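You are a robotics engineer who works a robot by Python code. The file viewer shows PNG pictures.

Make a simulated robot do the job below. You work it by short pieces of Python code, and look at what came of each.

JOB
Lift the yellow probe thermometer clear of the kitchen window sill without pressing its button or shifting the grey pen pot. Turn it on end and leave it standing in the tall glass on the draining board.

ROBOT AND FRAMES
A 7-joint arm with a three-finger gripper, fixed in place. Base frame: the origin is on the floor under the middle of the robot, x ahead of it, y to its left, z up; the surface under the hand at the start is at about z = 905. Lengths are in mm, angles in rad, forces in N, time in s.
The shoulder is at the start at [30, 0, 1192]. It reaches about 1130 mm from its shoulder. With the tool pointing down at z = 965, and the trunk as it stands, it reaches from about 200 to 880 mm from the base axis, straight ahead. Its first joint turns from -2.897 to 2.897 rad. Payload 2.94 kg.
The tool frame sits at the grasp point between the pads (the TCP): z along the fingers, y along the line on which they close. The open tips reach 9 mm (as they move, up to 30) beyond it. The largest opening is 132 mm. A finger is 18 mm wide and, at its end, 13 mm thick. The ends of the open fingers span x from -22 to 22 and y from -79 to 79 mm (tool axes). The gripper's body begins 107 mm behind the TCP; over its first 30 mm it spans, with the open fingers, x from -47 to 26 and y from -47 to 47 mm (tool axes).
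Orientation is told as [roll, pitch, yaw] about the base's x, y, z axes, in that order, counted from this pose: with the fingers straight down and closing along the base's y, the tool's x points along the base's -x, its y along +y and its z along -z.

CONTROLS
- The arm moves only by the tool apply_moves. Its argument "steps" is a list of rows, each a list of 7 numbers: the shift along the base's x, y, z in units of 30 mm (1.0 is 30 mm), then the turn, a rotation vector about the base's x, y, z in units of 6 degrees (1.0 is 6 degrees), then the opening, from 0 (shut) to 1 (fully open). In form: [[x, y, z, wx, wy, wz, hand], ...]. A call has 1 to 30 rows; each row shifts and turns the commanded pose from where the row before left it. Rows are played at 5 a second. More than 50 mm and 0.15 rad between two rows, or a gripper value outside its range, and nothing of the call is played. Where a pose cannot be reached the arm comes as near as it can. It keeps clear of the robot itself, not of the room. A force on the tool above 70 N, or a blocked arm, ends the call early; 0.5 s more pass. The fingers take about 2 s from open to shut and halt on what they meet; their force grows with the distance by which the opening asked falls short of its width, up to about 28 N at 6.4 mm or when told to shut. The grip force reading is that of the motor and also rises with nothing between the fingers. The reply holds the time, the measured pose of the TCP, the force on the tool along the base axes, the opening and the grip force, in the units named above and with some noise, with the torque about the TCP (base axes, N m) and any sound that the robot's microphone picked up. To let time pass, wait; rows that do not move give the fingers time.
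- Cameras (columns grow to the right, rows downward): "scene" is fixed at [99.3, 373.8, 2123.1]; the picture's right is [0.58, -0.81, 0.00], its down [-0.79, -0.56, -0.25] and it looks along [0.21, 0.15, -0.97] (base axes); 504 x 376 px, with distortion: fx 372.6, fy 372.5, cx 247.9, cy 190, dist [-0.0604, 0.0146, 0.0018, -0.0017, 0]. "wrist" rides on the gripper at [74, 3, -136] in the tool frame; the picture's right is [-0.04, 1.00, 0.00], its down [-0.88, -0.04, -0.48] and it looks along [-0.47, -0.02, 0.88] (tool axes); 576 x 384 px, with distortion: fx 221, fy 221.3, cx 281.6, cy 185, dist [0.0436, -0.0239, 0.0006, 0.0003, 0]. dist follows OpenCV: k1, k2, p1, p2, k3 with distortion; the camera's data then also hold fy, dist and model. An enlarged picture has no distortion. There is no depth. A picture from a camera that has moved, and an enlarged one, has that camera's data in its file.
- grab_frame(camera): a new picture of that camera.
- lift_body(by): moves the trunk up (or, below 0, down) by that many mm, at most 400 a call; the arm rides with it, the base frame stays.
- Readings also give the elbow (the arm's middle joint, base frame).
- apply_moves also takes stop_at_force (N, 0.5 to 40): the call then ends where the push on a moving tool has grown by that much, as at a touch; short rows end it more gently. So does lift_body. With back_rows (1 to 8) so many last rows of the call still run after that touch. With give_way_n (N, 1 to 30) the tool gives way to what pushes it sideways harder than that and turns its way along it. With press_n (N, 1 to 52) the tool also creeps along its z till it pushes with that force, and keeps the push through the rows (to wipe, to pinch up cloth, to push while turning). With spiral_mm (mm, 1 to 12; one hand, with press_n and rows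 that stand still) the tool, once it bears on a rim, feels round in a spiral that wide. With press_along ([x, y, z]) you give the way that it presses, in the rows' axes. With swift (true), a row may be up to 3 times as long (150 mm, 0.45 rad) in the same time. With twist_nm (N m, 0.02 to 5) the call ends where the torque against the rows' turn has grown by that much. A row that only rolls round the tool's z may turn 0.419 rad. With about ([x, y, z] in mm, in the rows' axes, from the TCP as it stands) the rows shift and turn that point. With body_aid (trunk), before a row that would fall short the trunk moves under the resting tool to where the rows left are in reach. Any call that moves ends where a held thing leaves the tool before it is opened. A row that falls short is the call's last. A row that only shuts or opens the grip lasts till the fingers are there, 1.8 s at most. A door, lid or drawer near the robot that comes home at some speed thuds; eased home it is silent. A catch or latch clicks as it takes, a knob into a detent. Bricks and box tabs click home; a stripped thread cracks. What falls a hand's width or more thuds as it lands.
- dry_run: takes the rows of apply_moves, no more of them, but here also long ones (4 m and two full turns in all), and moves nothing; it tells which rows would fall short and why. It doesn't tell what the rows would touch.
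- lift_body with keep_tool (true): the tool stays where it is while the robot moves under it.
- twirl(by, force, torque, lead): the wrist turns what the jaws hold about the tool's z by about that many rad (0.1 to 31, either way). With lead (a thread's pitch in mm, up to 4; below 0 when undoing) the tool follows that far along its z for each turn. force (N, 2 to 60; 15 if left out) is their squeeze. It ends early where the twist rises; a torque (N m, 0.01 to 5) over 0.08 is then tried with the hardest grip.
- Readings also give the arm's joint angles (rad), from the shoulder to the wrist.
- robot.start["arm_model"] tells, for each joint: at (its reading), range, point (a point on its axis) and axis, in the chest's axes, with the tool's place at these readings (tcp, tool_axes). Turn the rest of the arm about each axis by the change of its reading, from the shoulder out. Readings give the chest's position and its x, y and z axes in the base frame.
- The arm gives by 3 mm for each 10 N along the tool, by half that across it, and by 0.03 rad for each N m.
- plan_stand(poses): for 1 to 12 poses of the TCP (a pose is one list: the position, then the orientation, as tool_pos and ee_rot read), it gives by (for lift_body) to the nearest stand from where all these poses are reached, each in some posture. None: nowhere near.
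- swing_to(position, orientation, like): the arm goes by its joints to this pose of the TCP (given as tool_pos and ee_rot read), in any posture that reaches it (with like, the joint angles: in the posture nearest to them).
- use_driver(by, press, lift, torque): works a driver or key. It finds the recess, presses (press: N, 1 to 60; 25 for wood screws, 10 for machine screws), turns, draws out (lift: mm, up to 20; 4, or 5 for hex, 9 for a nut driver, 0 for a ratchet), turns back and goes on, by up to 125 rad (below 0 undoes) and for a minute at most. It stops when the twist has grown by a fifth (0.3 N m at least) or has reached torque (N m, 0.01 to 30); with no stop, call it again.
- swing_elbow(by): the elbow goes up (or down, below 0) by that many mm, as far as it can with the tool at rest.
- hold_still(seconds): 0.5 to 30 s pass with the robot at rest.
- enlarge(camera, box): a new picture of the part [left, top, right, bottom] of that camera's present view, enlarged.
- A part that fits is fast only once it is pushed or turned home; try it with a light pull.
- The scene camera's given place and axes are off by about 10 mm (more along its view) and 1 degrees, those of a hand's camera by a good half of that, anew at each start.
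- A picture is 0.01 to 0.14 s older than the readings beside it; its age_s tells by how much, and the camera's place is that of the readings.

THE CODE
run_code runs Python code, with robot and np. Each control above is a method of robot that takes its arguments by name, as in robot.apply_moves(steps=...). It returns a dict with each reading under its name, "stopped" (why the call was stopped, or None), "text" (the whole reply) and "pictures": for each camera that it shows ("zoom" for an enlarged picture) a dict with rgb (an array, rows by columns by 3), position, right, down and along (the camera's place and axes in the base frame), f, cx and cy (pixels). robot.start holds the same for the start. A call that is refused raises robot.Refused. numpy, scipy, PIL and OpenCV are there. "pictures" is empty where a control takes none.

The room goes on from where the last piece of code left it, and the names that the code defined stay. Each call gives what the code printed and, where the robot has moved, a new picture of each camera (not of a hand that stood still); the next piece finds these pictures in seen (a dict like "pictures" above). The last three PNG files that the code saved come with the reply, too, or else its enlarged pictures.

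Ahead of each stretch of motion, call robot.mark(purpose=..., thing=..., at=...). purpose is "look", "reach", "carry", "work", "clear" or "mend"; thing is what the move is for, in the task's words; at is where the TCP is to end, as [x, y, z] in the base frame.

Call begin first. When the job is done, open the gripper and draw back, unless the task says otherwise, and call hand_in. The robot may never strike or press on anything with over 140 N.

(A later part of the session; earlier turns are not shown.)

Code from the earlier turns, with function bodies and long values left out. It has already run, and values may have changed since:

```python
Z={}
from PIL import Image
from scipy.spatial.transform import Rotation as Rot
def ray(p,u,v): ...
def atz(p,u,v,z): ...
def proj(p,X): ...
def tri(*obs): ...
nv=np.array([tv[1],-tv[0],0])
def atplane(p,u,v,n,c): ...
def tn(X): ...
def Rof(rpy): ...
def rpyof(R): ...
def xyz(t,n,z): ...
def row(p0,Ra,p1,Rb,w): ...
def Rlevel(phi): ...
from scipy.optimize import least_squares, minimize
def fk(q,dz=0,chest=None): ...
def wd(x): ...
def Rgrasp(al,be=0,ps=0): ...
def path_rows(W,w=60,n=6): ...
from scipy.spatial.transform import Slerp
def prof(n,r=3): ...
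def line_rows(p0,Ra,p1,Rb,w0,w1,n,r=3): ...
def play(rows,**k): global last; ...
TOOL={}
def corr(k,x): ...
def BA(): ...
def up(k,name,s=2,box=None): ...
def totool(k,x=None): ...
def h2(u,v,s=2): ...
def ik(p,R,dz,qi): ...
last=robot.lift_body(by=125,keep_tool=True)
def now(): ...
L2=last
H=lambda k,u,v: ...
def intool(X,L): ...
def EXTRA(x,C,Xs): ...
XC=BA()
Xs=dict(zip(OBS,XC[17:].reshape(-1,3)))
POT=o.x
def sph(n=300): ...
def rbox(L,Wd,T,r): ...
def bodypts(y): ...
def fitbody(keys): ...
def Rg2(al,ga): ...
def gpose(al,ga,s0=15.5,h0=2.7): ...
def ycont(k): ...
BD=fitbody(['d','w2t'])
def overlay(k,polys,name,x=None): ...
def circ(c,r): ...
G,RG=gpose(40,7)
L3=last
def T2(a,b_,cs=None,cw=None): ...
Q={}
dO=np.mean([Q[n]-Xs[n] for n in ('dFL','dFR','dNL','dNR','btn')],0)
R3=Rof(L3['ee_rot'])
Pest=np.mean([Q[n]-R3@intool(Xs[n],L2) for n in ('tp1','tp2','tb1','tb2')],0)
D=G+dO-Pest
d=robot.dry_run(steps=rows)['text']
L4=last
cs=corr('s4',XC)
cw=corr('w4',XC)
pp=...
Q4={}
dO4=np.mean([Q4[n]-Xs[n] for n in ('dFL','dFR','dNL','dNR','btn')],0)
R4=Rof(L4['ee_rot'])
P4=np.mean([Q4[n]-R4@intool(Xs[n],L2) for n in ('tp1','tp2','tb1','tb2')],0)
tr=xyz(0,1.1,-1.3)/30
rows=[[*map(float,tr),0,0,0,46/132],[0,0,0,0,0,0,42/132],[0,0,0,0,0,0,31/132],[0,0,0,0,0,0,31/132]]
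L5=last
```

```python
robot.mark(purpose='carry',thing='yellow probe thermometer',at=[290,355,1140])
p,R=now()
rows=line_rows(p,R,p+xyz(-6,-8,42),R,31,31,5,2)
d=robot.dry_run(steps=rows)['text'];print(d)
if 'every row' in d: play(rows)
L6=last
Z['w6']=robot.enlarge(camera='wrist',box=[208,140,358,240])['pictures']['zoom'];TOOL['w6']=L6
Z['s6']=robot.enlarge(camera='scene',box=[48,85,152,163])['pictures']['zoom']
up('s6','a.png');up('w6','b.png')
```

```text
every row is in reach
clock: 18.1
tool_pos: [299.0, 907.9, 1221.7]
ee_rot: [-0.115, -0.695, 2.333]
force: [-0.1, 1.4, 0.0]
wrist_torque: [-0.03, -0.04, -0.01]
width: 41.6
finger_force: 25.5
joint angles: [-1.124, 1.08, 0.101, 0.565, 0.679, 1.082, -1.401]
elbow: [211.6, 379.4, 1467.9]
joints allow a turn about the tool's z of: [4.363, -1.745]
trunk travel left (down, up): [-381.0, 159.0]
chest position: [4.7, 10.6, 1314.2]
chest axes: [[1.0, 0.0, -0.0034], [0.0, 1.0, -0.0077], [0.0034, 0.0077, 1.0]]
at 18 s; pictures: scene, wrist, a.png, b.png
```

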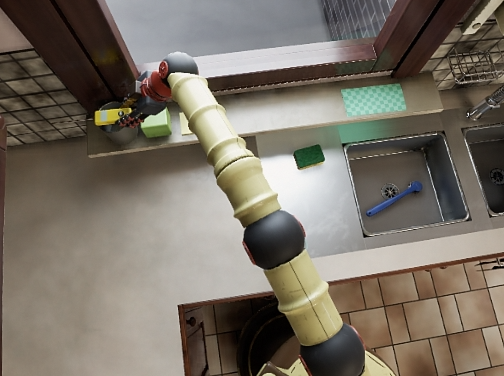

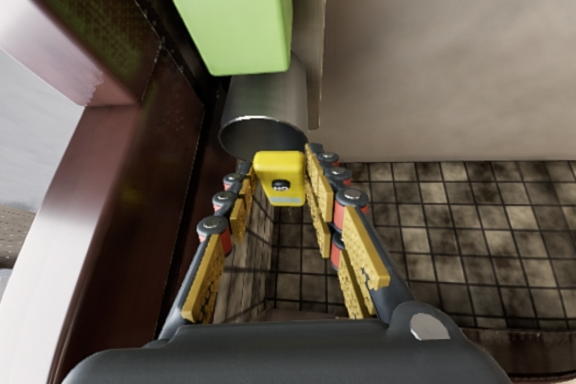

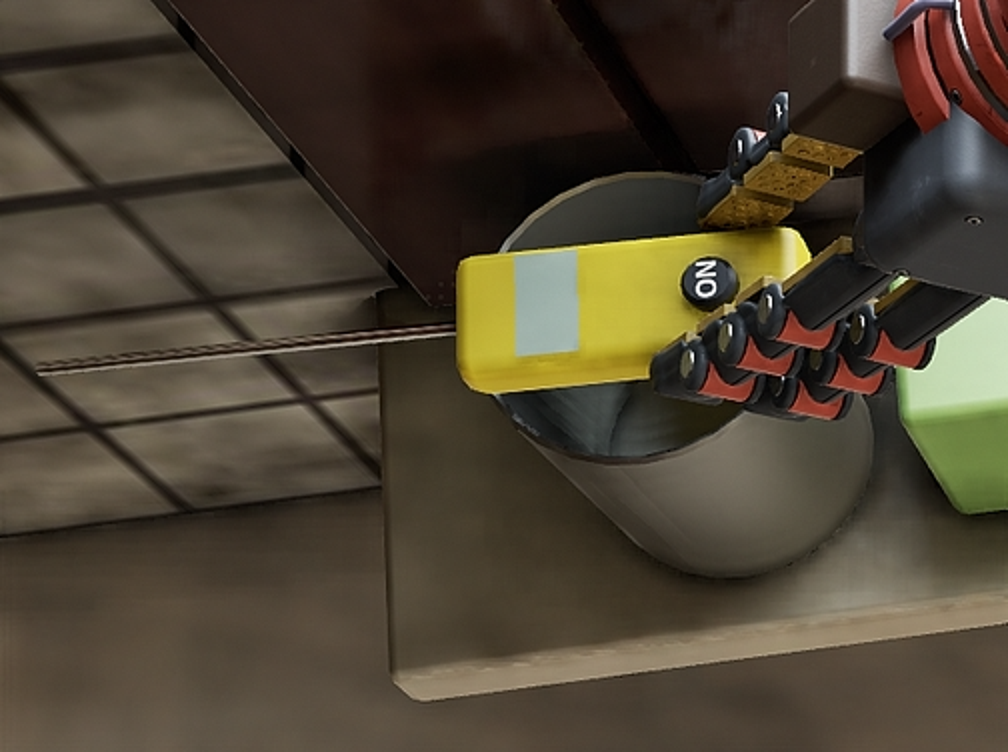

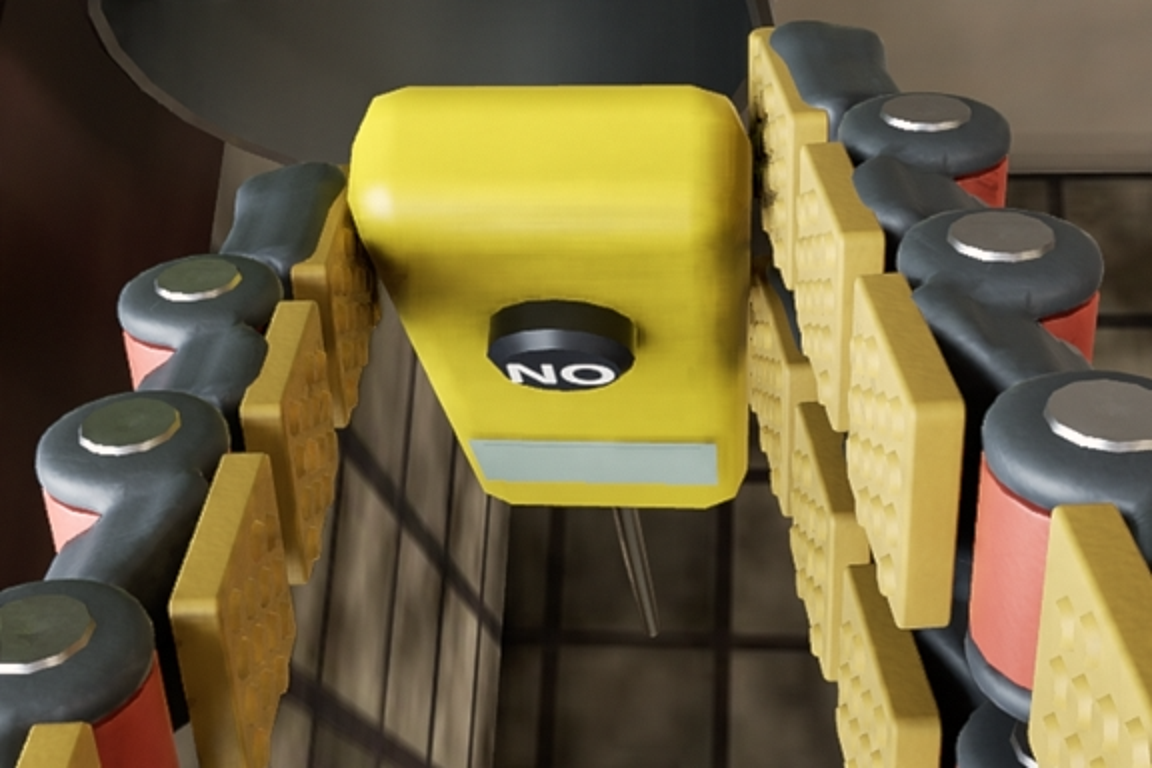

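```python
cs=corr('s6',XC);cw=corr('w6',XC)
pp={'tip':((37,370),(654,635)),'dFL':((514,254),(486,480)),'dFR':((577,249),(468,439)),'dNL':((516,356),(717,485)),'dNR':((579,350),(716,443)),'btn':((705,279),(562,373))}
CAMT=np.array([74,3,-136.5])
def tcp_from_cam(k): 
    R=Rof(TOOL[k]['ee_rot']);return Z[k]['position']-R@CAMT,R
p6,R6=tcp_from_cam('w6');print(p6,L6['tool_pos'])
T={}
for n,(a,b_) in pp.items():
    X,e=T2(a,b_,cs,cw);T[n]=R6.T@(X-p6);print(n,tn(X),e,T[n])
dc=np.mean([T[n] for n in ('dFL','dFR','dNL','dNR')],0)
wdir=(T['dNL']+T['dNR']-T['dFL']-T['dFR']);wdir/=np.linalg.norm(wdir)
upd=R6.T@[0,0,1];ax=T['tip']-(dc-9*upd);print(np.linalg.norm(ax));ax/=np.linalg.norm(ax)
wdir-=ax*(ax@wdir);wdir/=np.linalg.norm(wdir);face=np.cross(ax,wdir)
OT=np.stack([ax,wdir,face],1);TIP=T['tip'];print(OT,TIP,R6@face)
GL=np.r_[XC[12:14],0];ZR=XC[14]
def place(phi,lean,tip):
    bk=np.array([np.cos(np.radians(phi)),np.sin(np.radians(phi)),0]);l=np.radians(lean)
    a=-(np.cos(l)*np.array([0,0,1.])+np.sin(l)*bk);f=-np.cos(l)*bk+np.sin(l)*np.array([0,0,1.])
    R=np.stack([a,np.cross(f,a),f],1)@OT.T
    return np.array(tip)-R@TIP,R
qn=np.array(last['joint angles'])
for phi in (-90,-60,-45,-30,-15,0,20):
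    for zt,l in ((ZR+35,0),(918,9)):
        p,R=place(phi,l,GL+[0,0,zt]);q,e=ik(p,R,125,np.array([-1.3,.3,.3,1.6,-1,1.2,-1.4]));print(phi,p,q,round(e,1),fk(q,125)[2][[3,5]].round().tolist())
```

```text
[ 298.83   907.434 1222.806] [299.0, 907.9, 1221.7]
tip [ 656.532  852.243 1203.911] [0.3, 0.3] [-151.946   13.383  150.75 ]
dFL [ 518.059  865.83  1212.676] [0.2, 0.2] [-51.294 -12.198  57.739]
dFR [ 500.251  865.19  1212.668] [0.1, 0.1] [-37.609 -13.017  46.356]
dNL [ 518.567  833.99  1212.56 ] [0.1, 0.1] [-51.407  19.464  54.328]
dNR [ 500.896  833.536 1212.482] [0.1, 0.1] [-37.783  18.477  43.109]
btn [ 463.127  848.292 1217.532] [0.0, 0.0] [-12.103   0.295  17.037]
147.11210863645437
[[-0.769 -0.004 -0.639]
 [ 0.064  0.994 -0.084]
 [ 0.636 -0.105 -0.765]] [-151.946   13.383  150.75 ] [-0.002 -0.005  1.   ]
-90 [ 294.282  364.527 1314.874] [-1.178  0.374  0.273  1.51  -0.41   1.776 -0.361] 0.0 [[126.0, 231.0, 1679.0], [266.0, 570.0, 1485.0]]
-90 [ 294.282  330.878 1131.973] [-1.135  0.398  0.447  1.664 -0.398  1.289 -0.237] 0.0 [[149.0, 255.0, 1641.0], [266.0, 507.0, 1332.0]]
-60 [ 284.856  360.981 1314.874] [-1.331  0.188  0.341  1.712 -0.649  1.552 -0.578] 0.0 [[75.0, 185.0, 1709.0], [158.0, 524.0, 1485.0]]
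-60 [ 301.681  331.84  1131.973] [-1.244  0.254  0.536  1.799 -0.681  1.104 -0.406] 0.0 [[108.0, 231.0, 1662.0], [189.0, 470.0, 1332.0]]
-45 [ 281.149  357.51  1314.874] [-1.394  0.074  0.374  1.836 -0.769  1.42  -0.667] 0.0 [[56.0, 148.0, 1724.0], [116.0, 483.0, 1485.0]]
-45 [ 304.942  333.717 1131.973] [-1.281  0.162  0.593  1.877 -0.845  0.994 -0.467] 0.0 [[93.0, 210.0, 1672.0], [161.0, 438.0, 1332.0]]
-30 [ 278.467  353.198 1314.874] [-1.44  -0.05   0.401  1.97  -0.896  1.276 -0.749] 0.0 [[44.0, 104.0, 1736.0], [87.0, 431.0, 1485.0]]
-30 [ 307.607  336.373 1131.973] [-1.299  0.054  0.666  1.95  -1.033  0.879 -0.512] 0.0 [[81.0, 184.0, 1681.0], [141.0, 400.0, 1332.0]]
-15 [ 276.992  348.338 1314.874] [-1.46  -0.183  0.422  2.107 -1.032  1.118 -0.834] 0.0 [[36.0, 52.0, 1745.0], [72.0, 374.0, 1485.0]]
-15 [ 309.494  339.629 1131.973] [-1.292 -0.079  0.766  2.007 -1.249  0.761 -0.55 ] 0.0 [[73.0, 150.0, 1687.0], [132.0, 358.0, 1332.0]]
0 [ 276.825  343.262 1314.874] [-1.439 -0.323  0.437  2.239 -1.181  0.935 -0.932] 0.0 [[29.0, -4.0, 1747.0], [72.0, 315.0, 1485.0]]
0 [ 310.473  343.262 1131.973] [-1.25  -0.249  0.907  2.032 -1.485  0.633 -0.599] 0.0 [[66.0, 109.0, 1686.0], [135.0, 315.0, 1332.0]]
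20 [ 278.643  336.755 1314.874] [-1.304 -0.52   0.469  2.373 -1.388  0.61  -1.113] 0.0 [[9.0, -78.0, 1737.0], [96.0, 240.0, 1485.0]]
20 [ 310.263  348.263 1131.973] [-1.126 -0.607  1.22   1.968 -1.729  0.4   -0.796] 0.0 [[45.0, 32.0, 1660.0], [155.0, 262.0, 1332.0]]
at 18 s; pictures: none, as the robot has not moved
```

```python
PHI=-45
P7,R7=place(PHI,0,GL+[0,0,ZR+22])
p,R=p6,R6
n=19;s=np.clip(prof(n,4),0,1);sl=Slerp([0,1],Rot.from_matrix([R,R7]))
tips=np.array([p+(P7-p)*a+sl(a).as_matrix()@TIP for a in s]);print(np.array([tn(x) for x in tips]).round(),tn(GL))
rows=line_rows(p,R,P7,R7,31,31,n,4)
d=robot.dry_run(steps=rows)['text'];print(d)
ok=all(x[2]>1165 or x@nv<800 for x in tips) and tips[:,2].min()>ZR+15
print(ok)
if 'every row' in d and ok:
    robot.mark(purpose='carry',thing='yellow probe thermometer',at=[305,334,1132])
    play(rows)
    L7=last
    Z['w7']=robot.enlarge(camera='wrist',box=[208,150,358,250])['pictures']['zoom'];TOOL['w7']=L7
    Z['s7']=robot.enlarge(camera='scene',box=[240,195,344,273])['pictures']['zoom']
    for k,nm in (('s7','a.png'),('w7','b.png')): overlay(k,[(circ(GL+[0,0,ZR],XC[15]),0),(circ(GL+[0,0,908],XC[16]),0)],nm)
```

```text
[[ 657.  852. 1204.]
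 [ 650.  846. 1200.]
 [ 637.  833. 1192.]
 [ 616.  815. 1180.]
 [ 586.  790. 1165.]
 [ 554.  765. 1150.]
 [ 520.  740. 1137.]
 [ 485.  715. 1124.]
 [ 448.  690. 1112.]
 [ 409.  665. 1102.]
 [ 369.  640. 1094.]
 [ 328.  615. 1087.]
 [ 285.  590. 1082.]
 [ 242.  565. 1078.]
 [ 198.  540. 1077.]
 [ 154.  515. 1078.]
 [ 109.  490. 1080.]
 [  75.  472. 1084.]
 [  53.  459. 1087.]
 [  41.  453. 1088.]] [ 41.375 452.939   0.   ]
every row is in reach
False
at 18 s; pictures: scene, wrist
```

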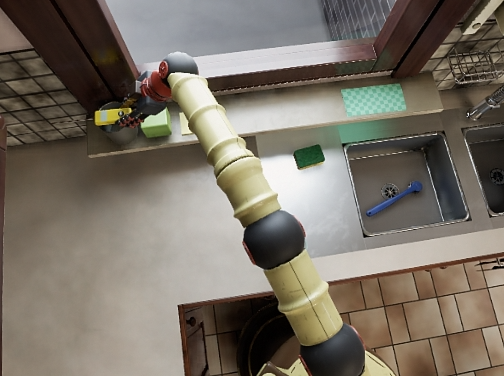

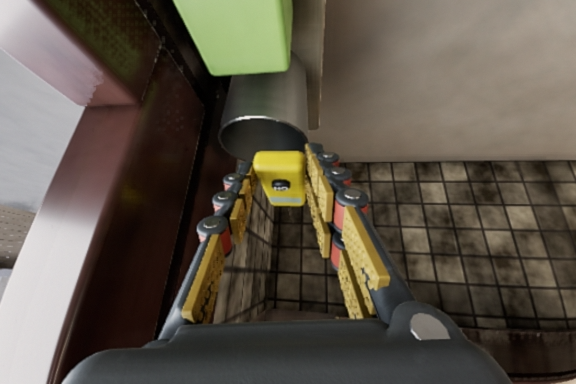

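```python
P7,R7=place(PHI,0,GL+[0,0,ZR+25])
ps=[p+(P7-p)*a+np.array([0,0,45*4*a*(1-a)]) for a in s];Rs=[sl(a).as_matrix() for a in s]
tips=np.array([a+b_@TIP for a,b_ in zip(ps,Rs)]);print(tips[:,2].round())
rows=[row(ps[i],Rs[i],ps[i+1],Rs[i+1],31) for i in range(n)]
d=robot.dry_run(steps=rows)['text'];print(d)
ok=all(x[2]>1165 or x@nv<800 for x in tips) and tips[:,2].min()>ZR+20
if 'every row' in d and ok:
    robot.mark(purpose='carry',thing='yellow probe thermometer',at=[305,334,1132])
    play(rows);print(P7,rpyof(R7))
    L7=last
    Z['w7']=robot.enlarge(camera='wrist',box=[208,150,358,250])['pictures']['zoom'];TOOL['w7']=L7
    Z['s7']=robot.enlarge(camera='scene',box=[240,195,344,273])['pictures']['zoom']
    for k,nm in (('s7','a.png'),('w7','b.png')): overlay(k,[(circ(GL+[0,0,ZR],XC[15]),0),(circ(GL+[0,0,908],XC[16]),0)],nm)
```

```text
[1204. 1203. 1200. 1196. 1189. 1182. 1174. 1165. 1157. 1149. 1140. 1132.
 1124. 1117. 1110. 1104. 1098. 1095. 1092. 1091.]
every row is in reach
clock: 23.1
tool_pos: [282.2, 358.0, 1303.7]
ee_rot: [-0.096, 0.874, 2.373]
force: [0.0, 0.7, -1.4]
wrist_torque: [-0.03, 0.0, -0.02]
width: 41.6
finger_force: 25.9
joint angles: [-1.396, 0.009, 0.478, 1.796, -0.768, 1.414, -0.67]
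elbow: [56.4, 139.7, 1718.2]
joints allow a turn about the tool's z of: [3.665, -2.269]
trunk travel left (down, up): [-381.0, 159.0]
chest position: [2.1, 4.8, 1313.6]
chest axes: [[1.0, 0.0, -0.0014], [0.0, 1.0, -0.004], [0.0014, 0.004, 1.0]]
[ 281.149  357.51  1304.874] [-0.1    0.878  2.363]
at 23 s; pictures: scene, wrist, a.png, b.png
```

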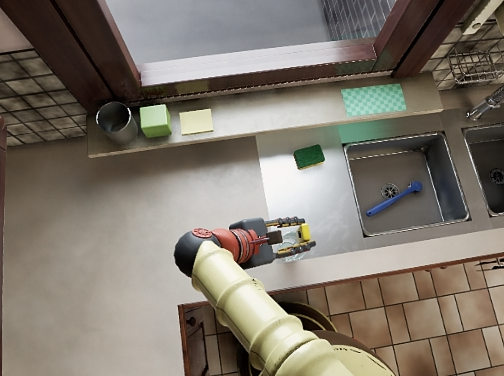

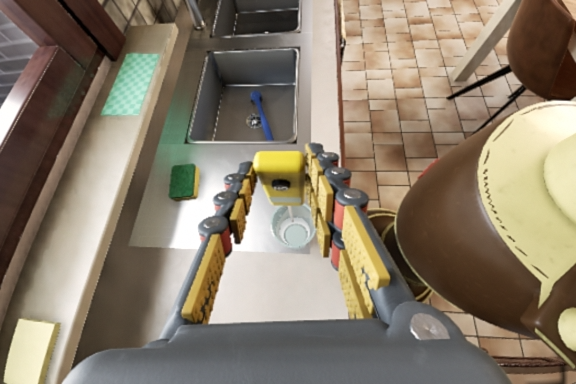

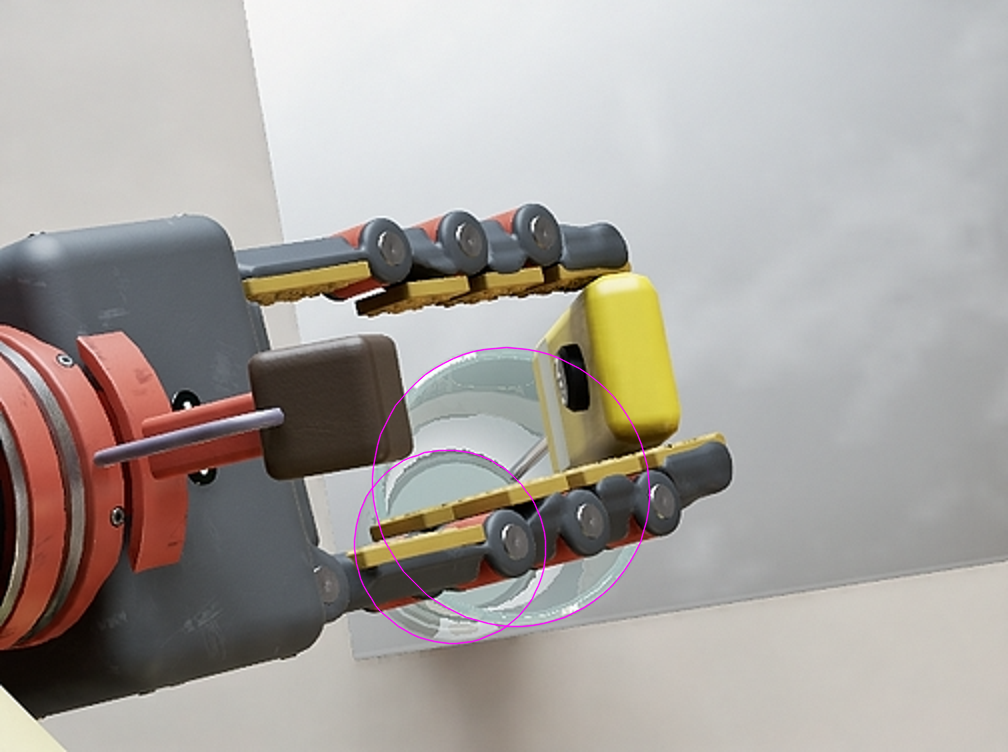

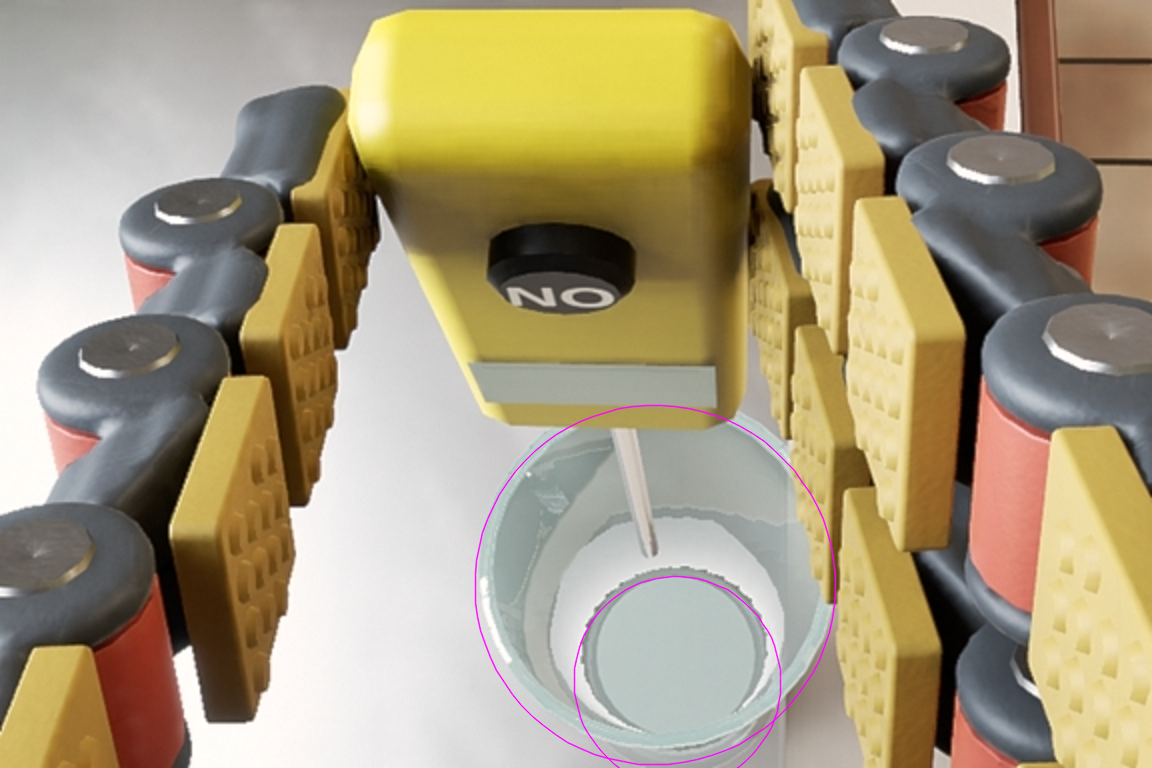

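```python
cw=corr('w7',XC);cg=corr('g',XC)
pts=[h2(*a) for a in [(479,580),(497,655),(560,726),(660,753),(740,735),(810,668),(836,580),(790,452),(745,416),(548,428),(505,478)]]
o=least_squares(lambda y:[np.linalg.norm(atz(cw,u,v,y[2])[:2]-y[:2])-XC[15] for u,v in pts]+[(y[2]-ZR)/6],np.r_[GL[:2],ZR]);print(o.x,o.fun)
GL2=np.r_[o.x[:2],0];ZR2=o.x[2]
for z in (910,915,920,925,930):
    print(z,atz(cw,*h2(675,655),z)[:2]-GL2[:2],atz(cg,224.5,213,z)[:2]-GL[:2],np.linalg.norm(atz(cw,*h2(595,655),z)-atz(cw,*h2(755,655),z))/2)
p7,R7m=tcp_from_cam('w7');print(p7,p7+R7m@TIP,proj(cw,p7+R7m@TIP)*2+.5)
Z['W7']=seen['wrist'];TOOL['W7']=L7
print(proj(corr('W7',XC),Xs['sink']),tri((corr('W7',XC),186.5,142),(corr('w1',XC),257,157)))
Z['pot7']=robot.enlarge(camera='scene',box=[85,95,149,143])['pictures']['zoom']
overlay('pot7',[(circ(POT[:3],POT[3]),0)],'a.png')
```

```text
[ 297.518  343.143 1067.519] [-0.469 -0.082  0.274  0.047  0.407 -0.103 -0.342 -0.004  0.151  0.524
 -0.107  0.203]
910 [ 4.132 -2.504] [ 3.899 -1.033] 25.05370079962625
915 [ 3.447 -2.095] [ 3.084 -0.888] 24.8226443072522
920 [ 2.762 -1.686] [ 2.27  -0.742] 24.59158781487815
925 [ 2.078 -1.277] [ 1.456 -0.597] 24.3605313225041
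930 [ 1.393 -0.869] [ 0.641 -0.451] 24.129474830130054
[ 280.98   357.686 1305.536] [ 295.099  345.603 1091.885] [[649.423 558.808]]
[[183.217 144.512]] (array([720.172, 395.225, 918.422]), [5.3, 5.3])
at 23 s; pictures: a.png
```

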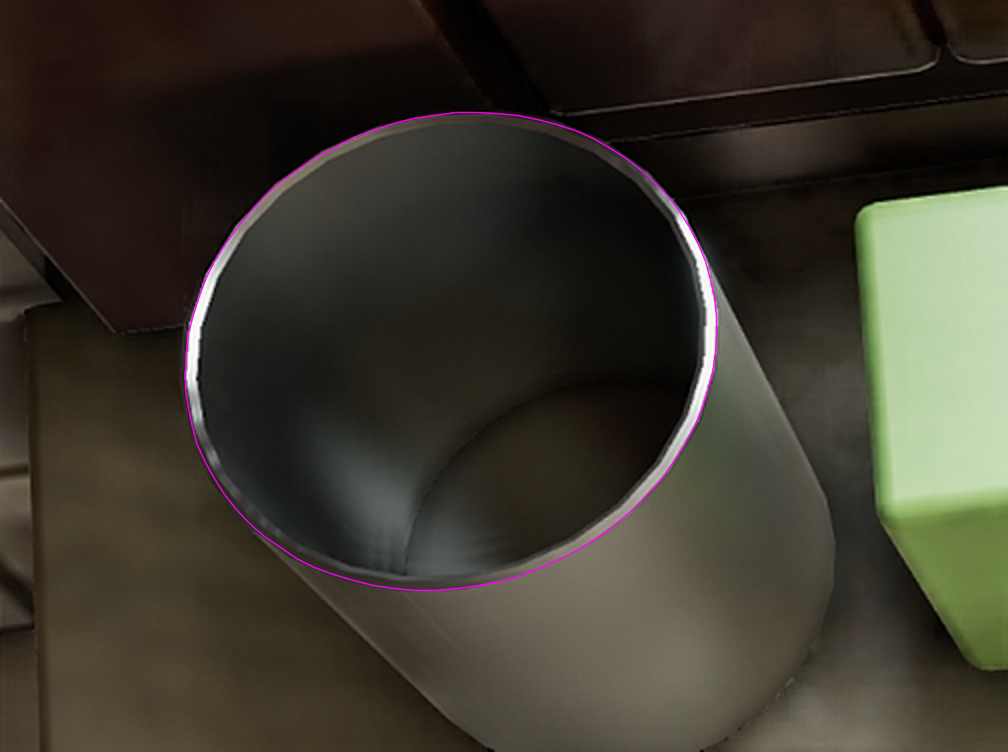

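```python
P8,R8=place(PHI,8.7,GL2+[0,0,946])
rows=line_rows(p7,R7m,P8,R8,31,31,10,3)
d=robot.dry_run(steps=rows)['text'];print(d)
if 'every row' in d:
    play(rows);print(P8,rpyof(R8))
    L8=last
    Z['w8']=robot.enlarge(camera='wrist',box=[208,150,358,250])['pictures']['zoom'];TOOL['w8']=L8
    Z['s8']=robot.enlarge(camera='scene',box=[250,210,334,273])['pictures']['zoom']
    overlay('s8',[(circ(GL+[0,0,ZR],XC[15]),0)],'a.png');overlay('w8',[(circ(GL2+[0,0,ZR2],XC[15]),0),(circ(GL2+[0,0,928],24.3),0)],'b.png')
    p8,R8m=tcp_from_cam('w8');print(p8,p8+R8m@TIP)
```

```text
every row is in reach
clock: 25.3
tool_pos: [306.4, 333.6, 1158.0]
ee_rot: [-0.101, 0.732, 2.359]
force: [-0.1, -0.1, -0.4]
wrist_torque: [0.0, 0.01, 0.01]
width: 41.6
finger_force: 26.2
joint angles: [-1.283, 0.068, 0.63, 1.861, -0.817, 1.051, -0.522]
elbow: [83.3, 186.4, 1680.9]
joints allow a turn about the tool's z of: [3.665, -2.443]
trunk travel left (down, up): [-381.0, 159.0]
chest position: [2.8, 4.8, 1313.6]
chest axes: [[1.0, 0.0, -0.0018], [0.0, 1.0, -0.004], [0.0018, 0.004, 1.0]]
[ 305.483  332.486 1160.045] [-0.102  0.726  2.362]
[ 307.396  332.23  1159.15 ] [300.301 341.943 945.029]
at 25 s; pictures: scene, wrist, a.png, b.png
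```

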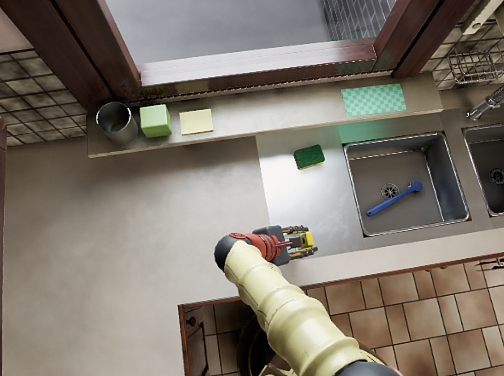

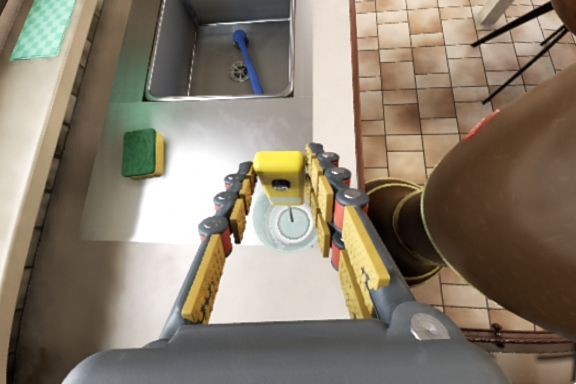

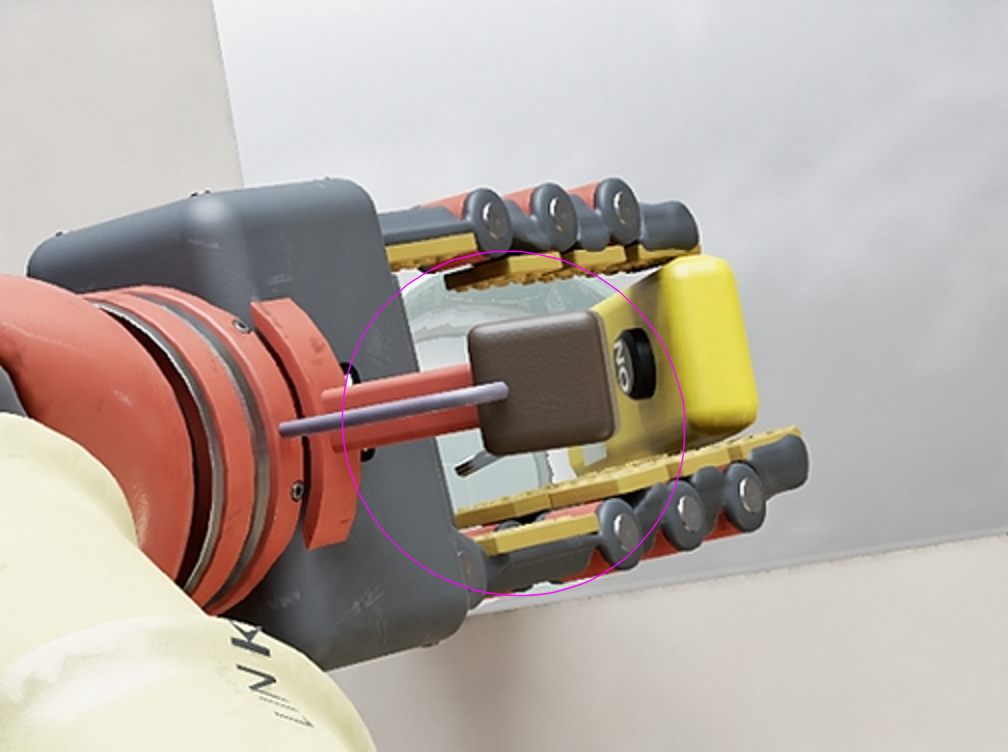

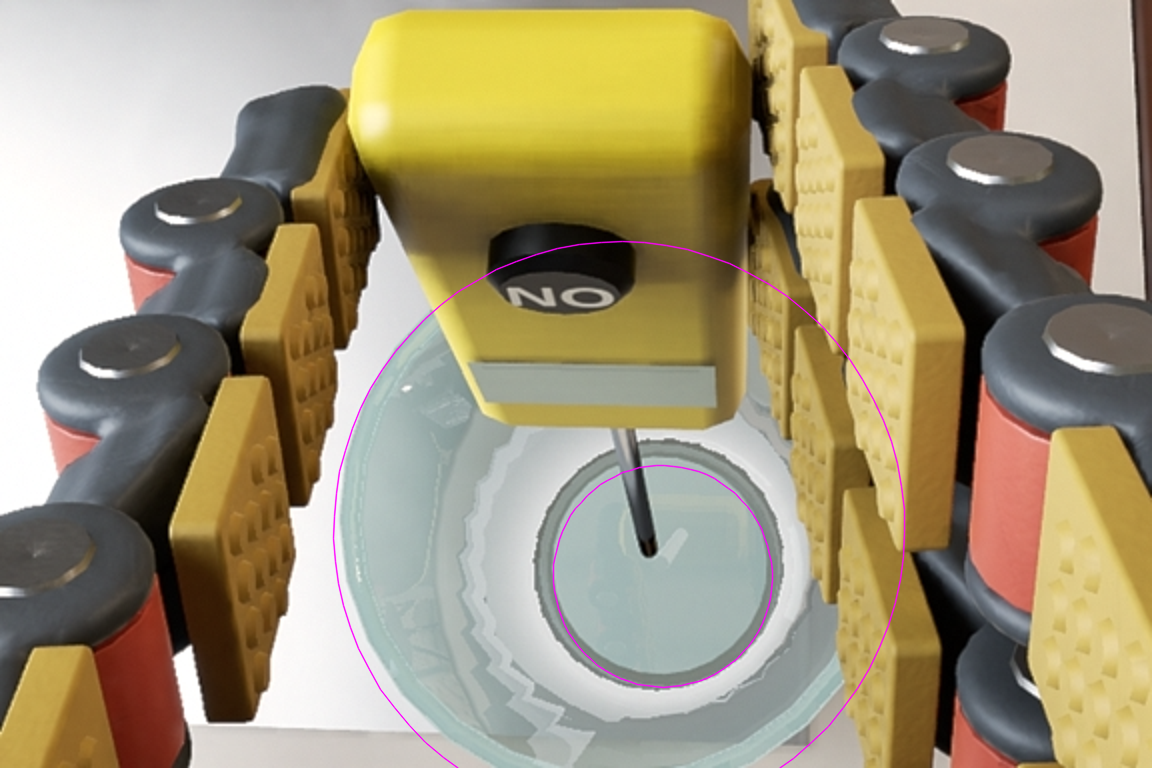

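```python
cw=corr('w8',XC)
pts=[h2(*a) for a in [(433,316),(372,398),(338,520),(352,620),(410,722),(470,765),(770,755),(838,682)]]
o=least_squares(lambda y:[np.linalg.norm(atz(cw,u,v,y[2])[:2]-y[:2])-XC[15] for u,v in pts]+[(y[2]-ZR)/10],np.r_[GL[:2],ZR]);print(o.x,o.fun)
GL3=o.x
tip=p8+R8m@TIP
for h in (0,10,15,20,25,30,35): print(h,proj(cw,tip-[0,0,2*h])*2+.5)
a=-(R8m@OT[:,0]);print('lean',np.degrees(np.arccos(a[2])))
bk=np.array([np.cos(np.radians(PHI)),np.sin(np.radians(PHI)),0]);sd=np.cross([0,0,1],bk)
for zt in (945,930,920):
    t2=np.r_[tip[:2],zt];c=t2+a*(GL3[2]-zt)/a[2]-GL3;print(zt,c@bk,c@sd,(t2-GL3)@bk,(t2-GL3)@sd)
for z in (915,925,935): print(z,atz(cw,*h2(660,565),z)-GL3)
up('w8','a.png',5,(250,200,420,360))
```

```text
[ 299.296  343.766 1058.575] [ 0.177 -0.405 -0.179 -0.015  0.429 -0.204 -0.007 -0.288 -0.773]
0 [[652.611 556.111]]
10 [[657.432 562.144]]
15 [[659.664 564.936]]
20 [[661.788 567.595]]
25 [[663.812 570.128]]
30 [[665.744 572.545]]
35 [[667.589 574.854]]
lean 8.358540257988025
945 18.686574596393573 -0.5839960718453402 1.9992878530095464 -0.5786531666649315
930 20.890492139699642 -0.584701718164027 1.9992878530095464 -0.5786531666649315
920 22.359770501903686 -0.5851721490431786 1.9992878530095464 -0.5786531666649315
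915 [   0.956   -1.822 -143.575]
925 [   0.166   -1.753 -133.575]
935 [  -0.623   -1.684 -123.575]
at 25 s; pictures: a.png
```

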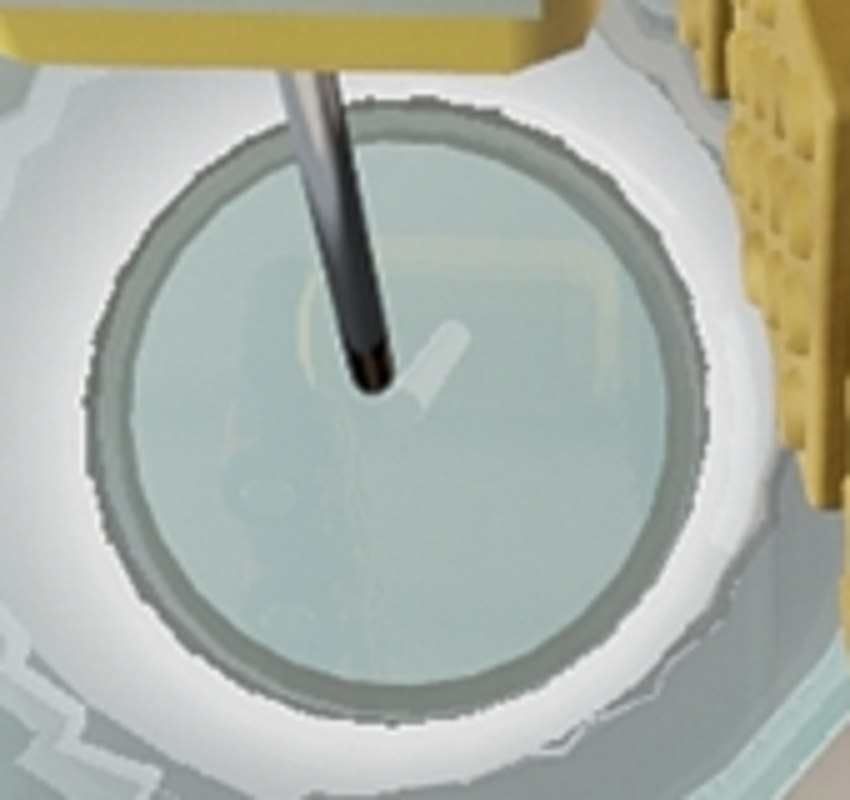

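```python
dz=[4,4,4,3,2,2]+[1.2]*16
rows=[[*map(float,(np.array([0,0,-d_])-(bk*0.25 if i<4 else 0))/30),0,0,0,31/132] for i,d_ in enumerate(dz)]
play(rows,stop_at_force=2)
L9=last
Z['w9']=robot.enlarge(camera='wrist',box=[208,150,358,250])['pictures']['zoom'];TOOL['w9']=L9
Z['s9']=robot.enlarge(camera='scene',box=[250,210,334,273])['pictures']['zoom']
overlay('s9',[(circ(GL+[0,0,ZR],XC[15]),0)],'a.png');overlay('w9',[(circ(GL3,XC[15]),0)],'b.png')
up('w9','c.png',5,(250,200,420,360))
p9,R9m=tcp_from_cam('w9');print(p9,p9+R9m@TIP)
```

```text
clock: 28.4
tool_pos: [305.5, 332.2, 1134.1]
ee_rot: [-0.103, 0.73, 2.36]
force: [-1.7, 1.1, -1.1]
wrist_torque: [0.02, 0.02, -0.03]
width: 40.9
finger_force: 25.8
joint angles: [-1.283, 0.099, 0.66, 1.85, -0.84, 1.014, -0.478]
elbow: [88.2, 198.2, 1673.6]
joints allow a turn about the tool's z of: [3.665, -2.443]
trunk travel left (down, up): [-379.0, 161.0]
chest position: [2.7, 5.0, 1313.7]
chest axes: [[1.0, 0.0, -0.0017], [0.0, 1.0, -0.0042], [0.0017, 0.0042, 1.0]]
stopped in row 13: the force on the tool changed by as much as was asked; the commanded pose now lies on the row's line, as far along as the tool got
[ 305.371  331.787 1134.804] [298.173 342.011 920.711]
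at 28 s; pictures: scene, wrist, a.png, b.png, c.png
```

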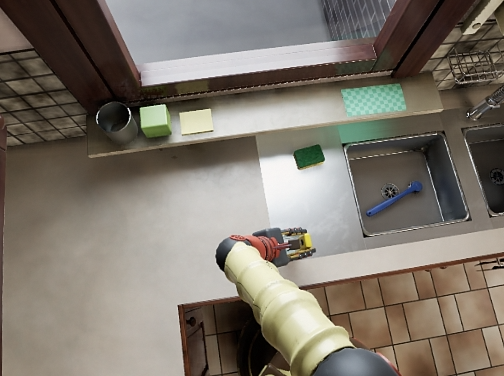

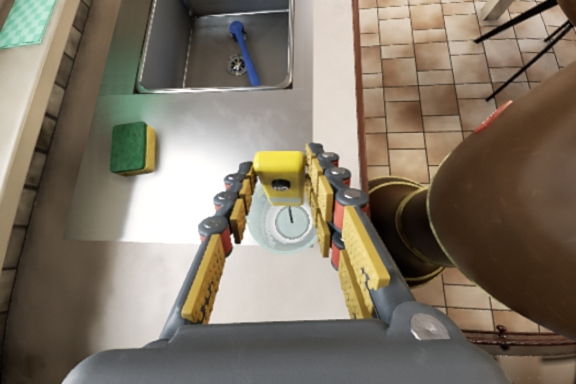

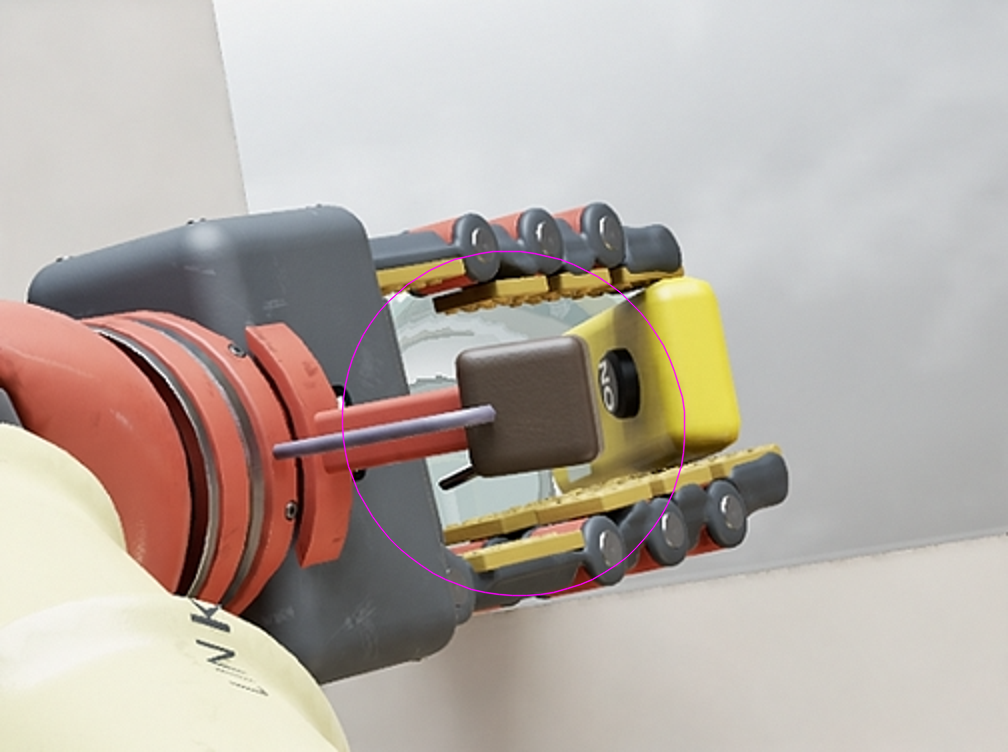

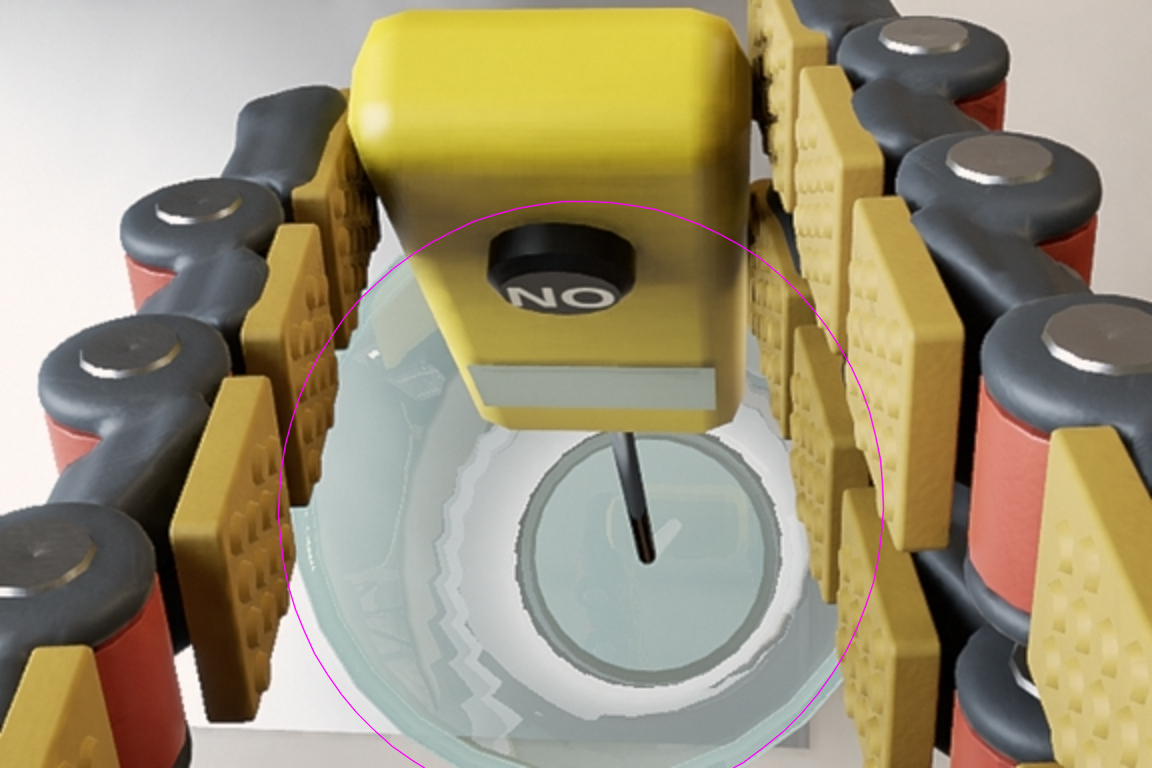

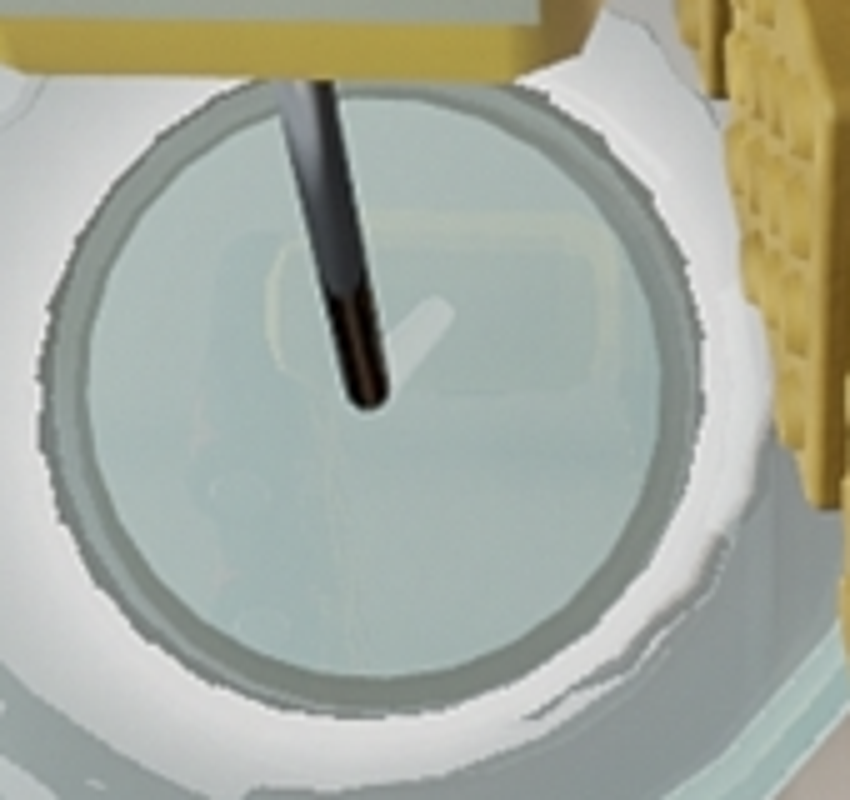

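```python
PE=p9-R9m[:,2]*110+[0,0,30]
robot.mark(purpose='clear',thing='yellow probe thermometer',at=[float(v) for v in PE])
play([[0,0,0,0,0,0,46/132],[0,0,0,0,0,0,72/132]])
L10=last
Z['w10']=robot.enlarge(camera='wrist',box=[193,135,373,255])['pictures']['zoom'];TOOL['w10']=L10
Z['s10']=robot.enlarge(camera='scene',box=[250,210,334,273])['pictures']['zoom']
overlay('s10',[(circ(GL+[0,0,ZR],XC[15]),0)],'a.png');up('w10','b.png')
```

```text
clock: 30.0
tool_pos: [305.4, 332.5, 1133.9]
ee_rot: [-0.098, 0.731, 2.362]
force: [-0.5, -0.1, 0.2]
mean force: [-0.08, 0.03, -0.16]
wrist_torque: [-0.03, -0.01, -0.01]
width: 71.7
finger_force: 0.0
joint angles: [-1.283, 0.103, 0.658, 1.848, -0.836, 1.016, -0.482]
elbow: [89.1, 200.8, 1670.6]
joints allow a turn about the tool's z of: [3.665, -2.443]
trunk travel left (down, up): [-379.0, 161.0]
chest position: [2.7, 4.8, 1313.7]
chest axes: [[1.0, 0.0, -0.0017], [0.0, 1.0, -0.004], [0.0017, 0.004, 1.0]]
at 30 s; pictures: scene, wrist, a.png, b.png
```

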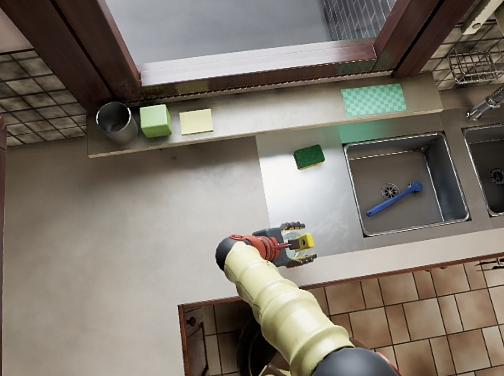

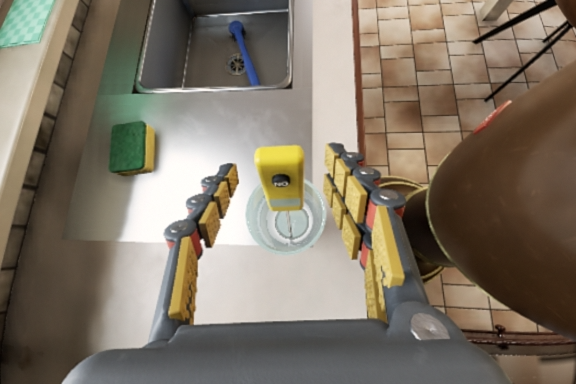

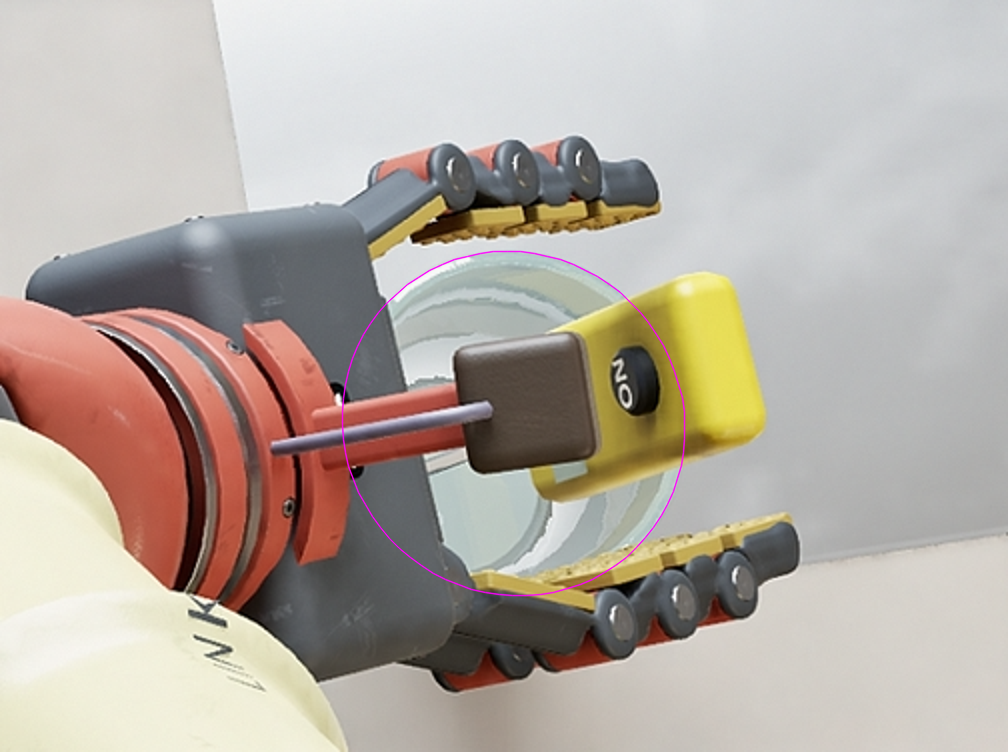

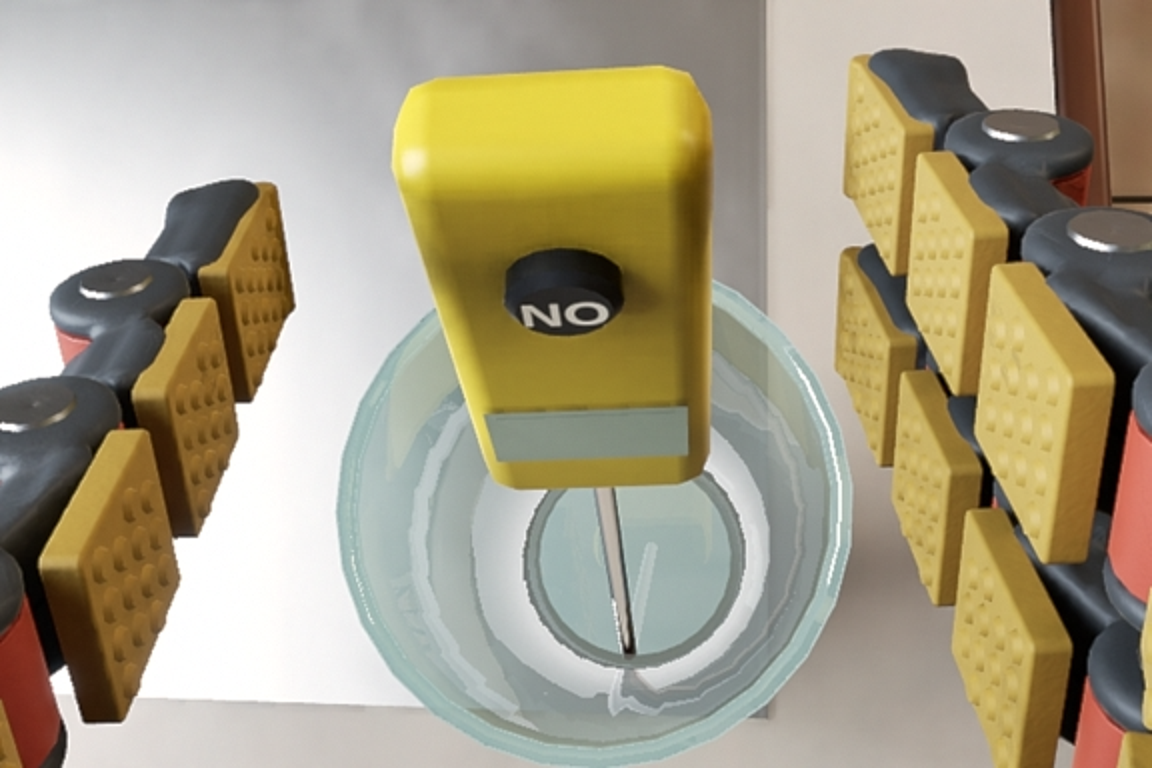

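```python
p,R=now()
rows=line_rows(p,R,PE,R,132,132,7,3)
d=robot.dry_run(steps=rows)['text'];print(d)
if 'every row' in d: play(rows)
A_=robot.enlarge(camera='scene',box=[250,215,334,278])['pictures']['zoom']
last=robot.hold_still(seconds=2);print(last['text'])
Z['s11']=robot.enlarge(camera='scene',box=[250,215,334,278])['pictures']['zoom']
Z['w11']=robot.enlarge(camera='wrist',box=[223,115,343,195])['pictures']['zoom'];TOOL['w11']=last
Z['a11']=robot.enlarge(camera='scene',box=[80,85,180,160])['pictures']['zoom']
Image.fromarray(np.hstack([Z['g']['rgb'],A_['rgb'],Z['s11']['rgb']])).save('a.png');up('w11','b.png')
Image.fromarray(np.hstack([Z['a']['rgb'],Z['a11']['rgb']])).save('c.png')
```

```text
every row is in reach
clock: 31.8
tool_pos: [244.7, 375.0, 1246.6]
ee_rot: [-0.099, 0.727, 2.365]
force: [-0.6, -0.6, 0.5]
wrist_torque: [0.0, -0.02, 0.02]
width: 132.1
finger_force: 0.2
joint angles: [-1.429, 0.026, 0.513, 1.808, -0.67, 1.264, -0.607]
elbow: [51.1, 154.4, 1710.9]
joints allow a turn about the tool's z of: [3.665, -2.443]
trunk travel left (down, up): [-379.0, 161.0]
chest position: [2.1, 5.2, 1314.8]
chest axes: [[1.0, 0.0, -0.0011], [0.0, 1.0, -0.004], [0.0011, 0.004, 1.0]]
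clock: 33.8
tool_pos: [244.9, 374.9, 1246.3]
ee_rot: [-0.099, 0.726, 2.362]
force: [-0.1, -0.8, 0.1]
mean force: [0.28, -0.01, -0.1]
wrist_torque: [-0.01, 0.0, 0.06]
width: 132.1
finger_force: 0.0
joint angles: [-1.429, 0.028, 0.513, 1.808, -0.67, 1.264, -0.606]
elbow: [51.1, 154.4, 1710.9]
trunk travel left (down, up): [-379.0, 161.0]
chest position: [2.2, 5.3, 1314.8]
chest axes: [[1.0, 0.0, -0.0012], [0.0, 1.0, -0.004], [0.0012, 0.004, 1.0]]
at 34 s; pictures: scene, wrist, a.png, b.png, c.png
```

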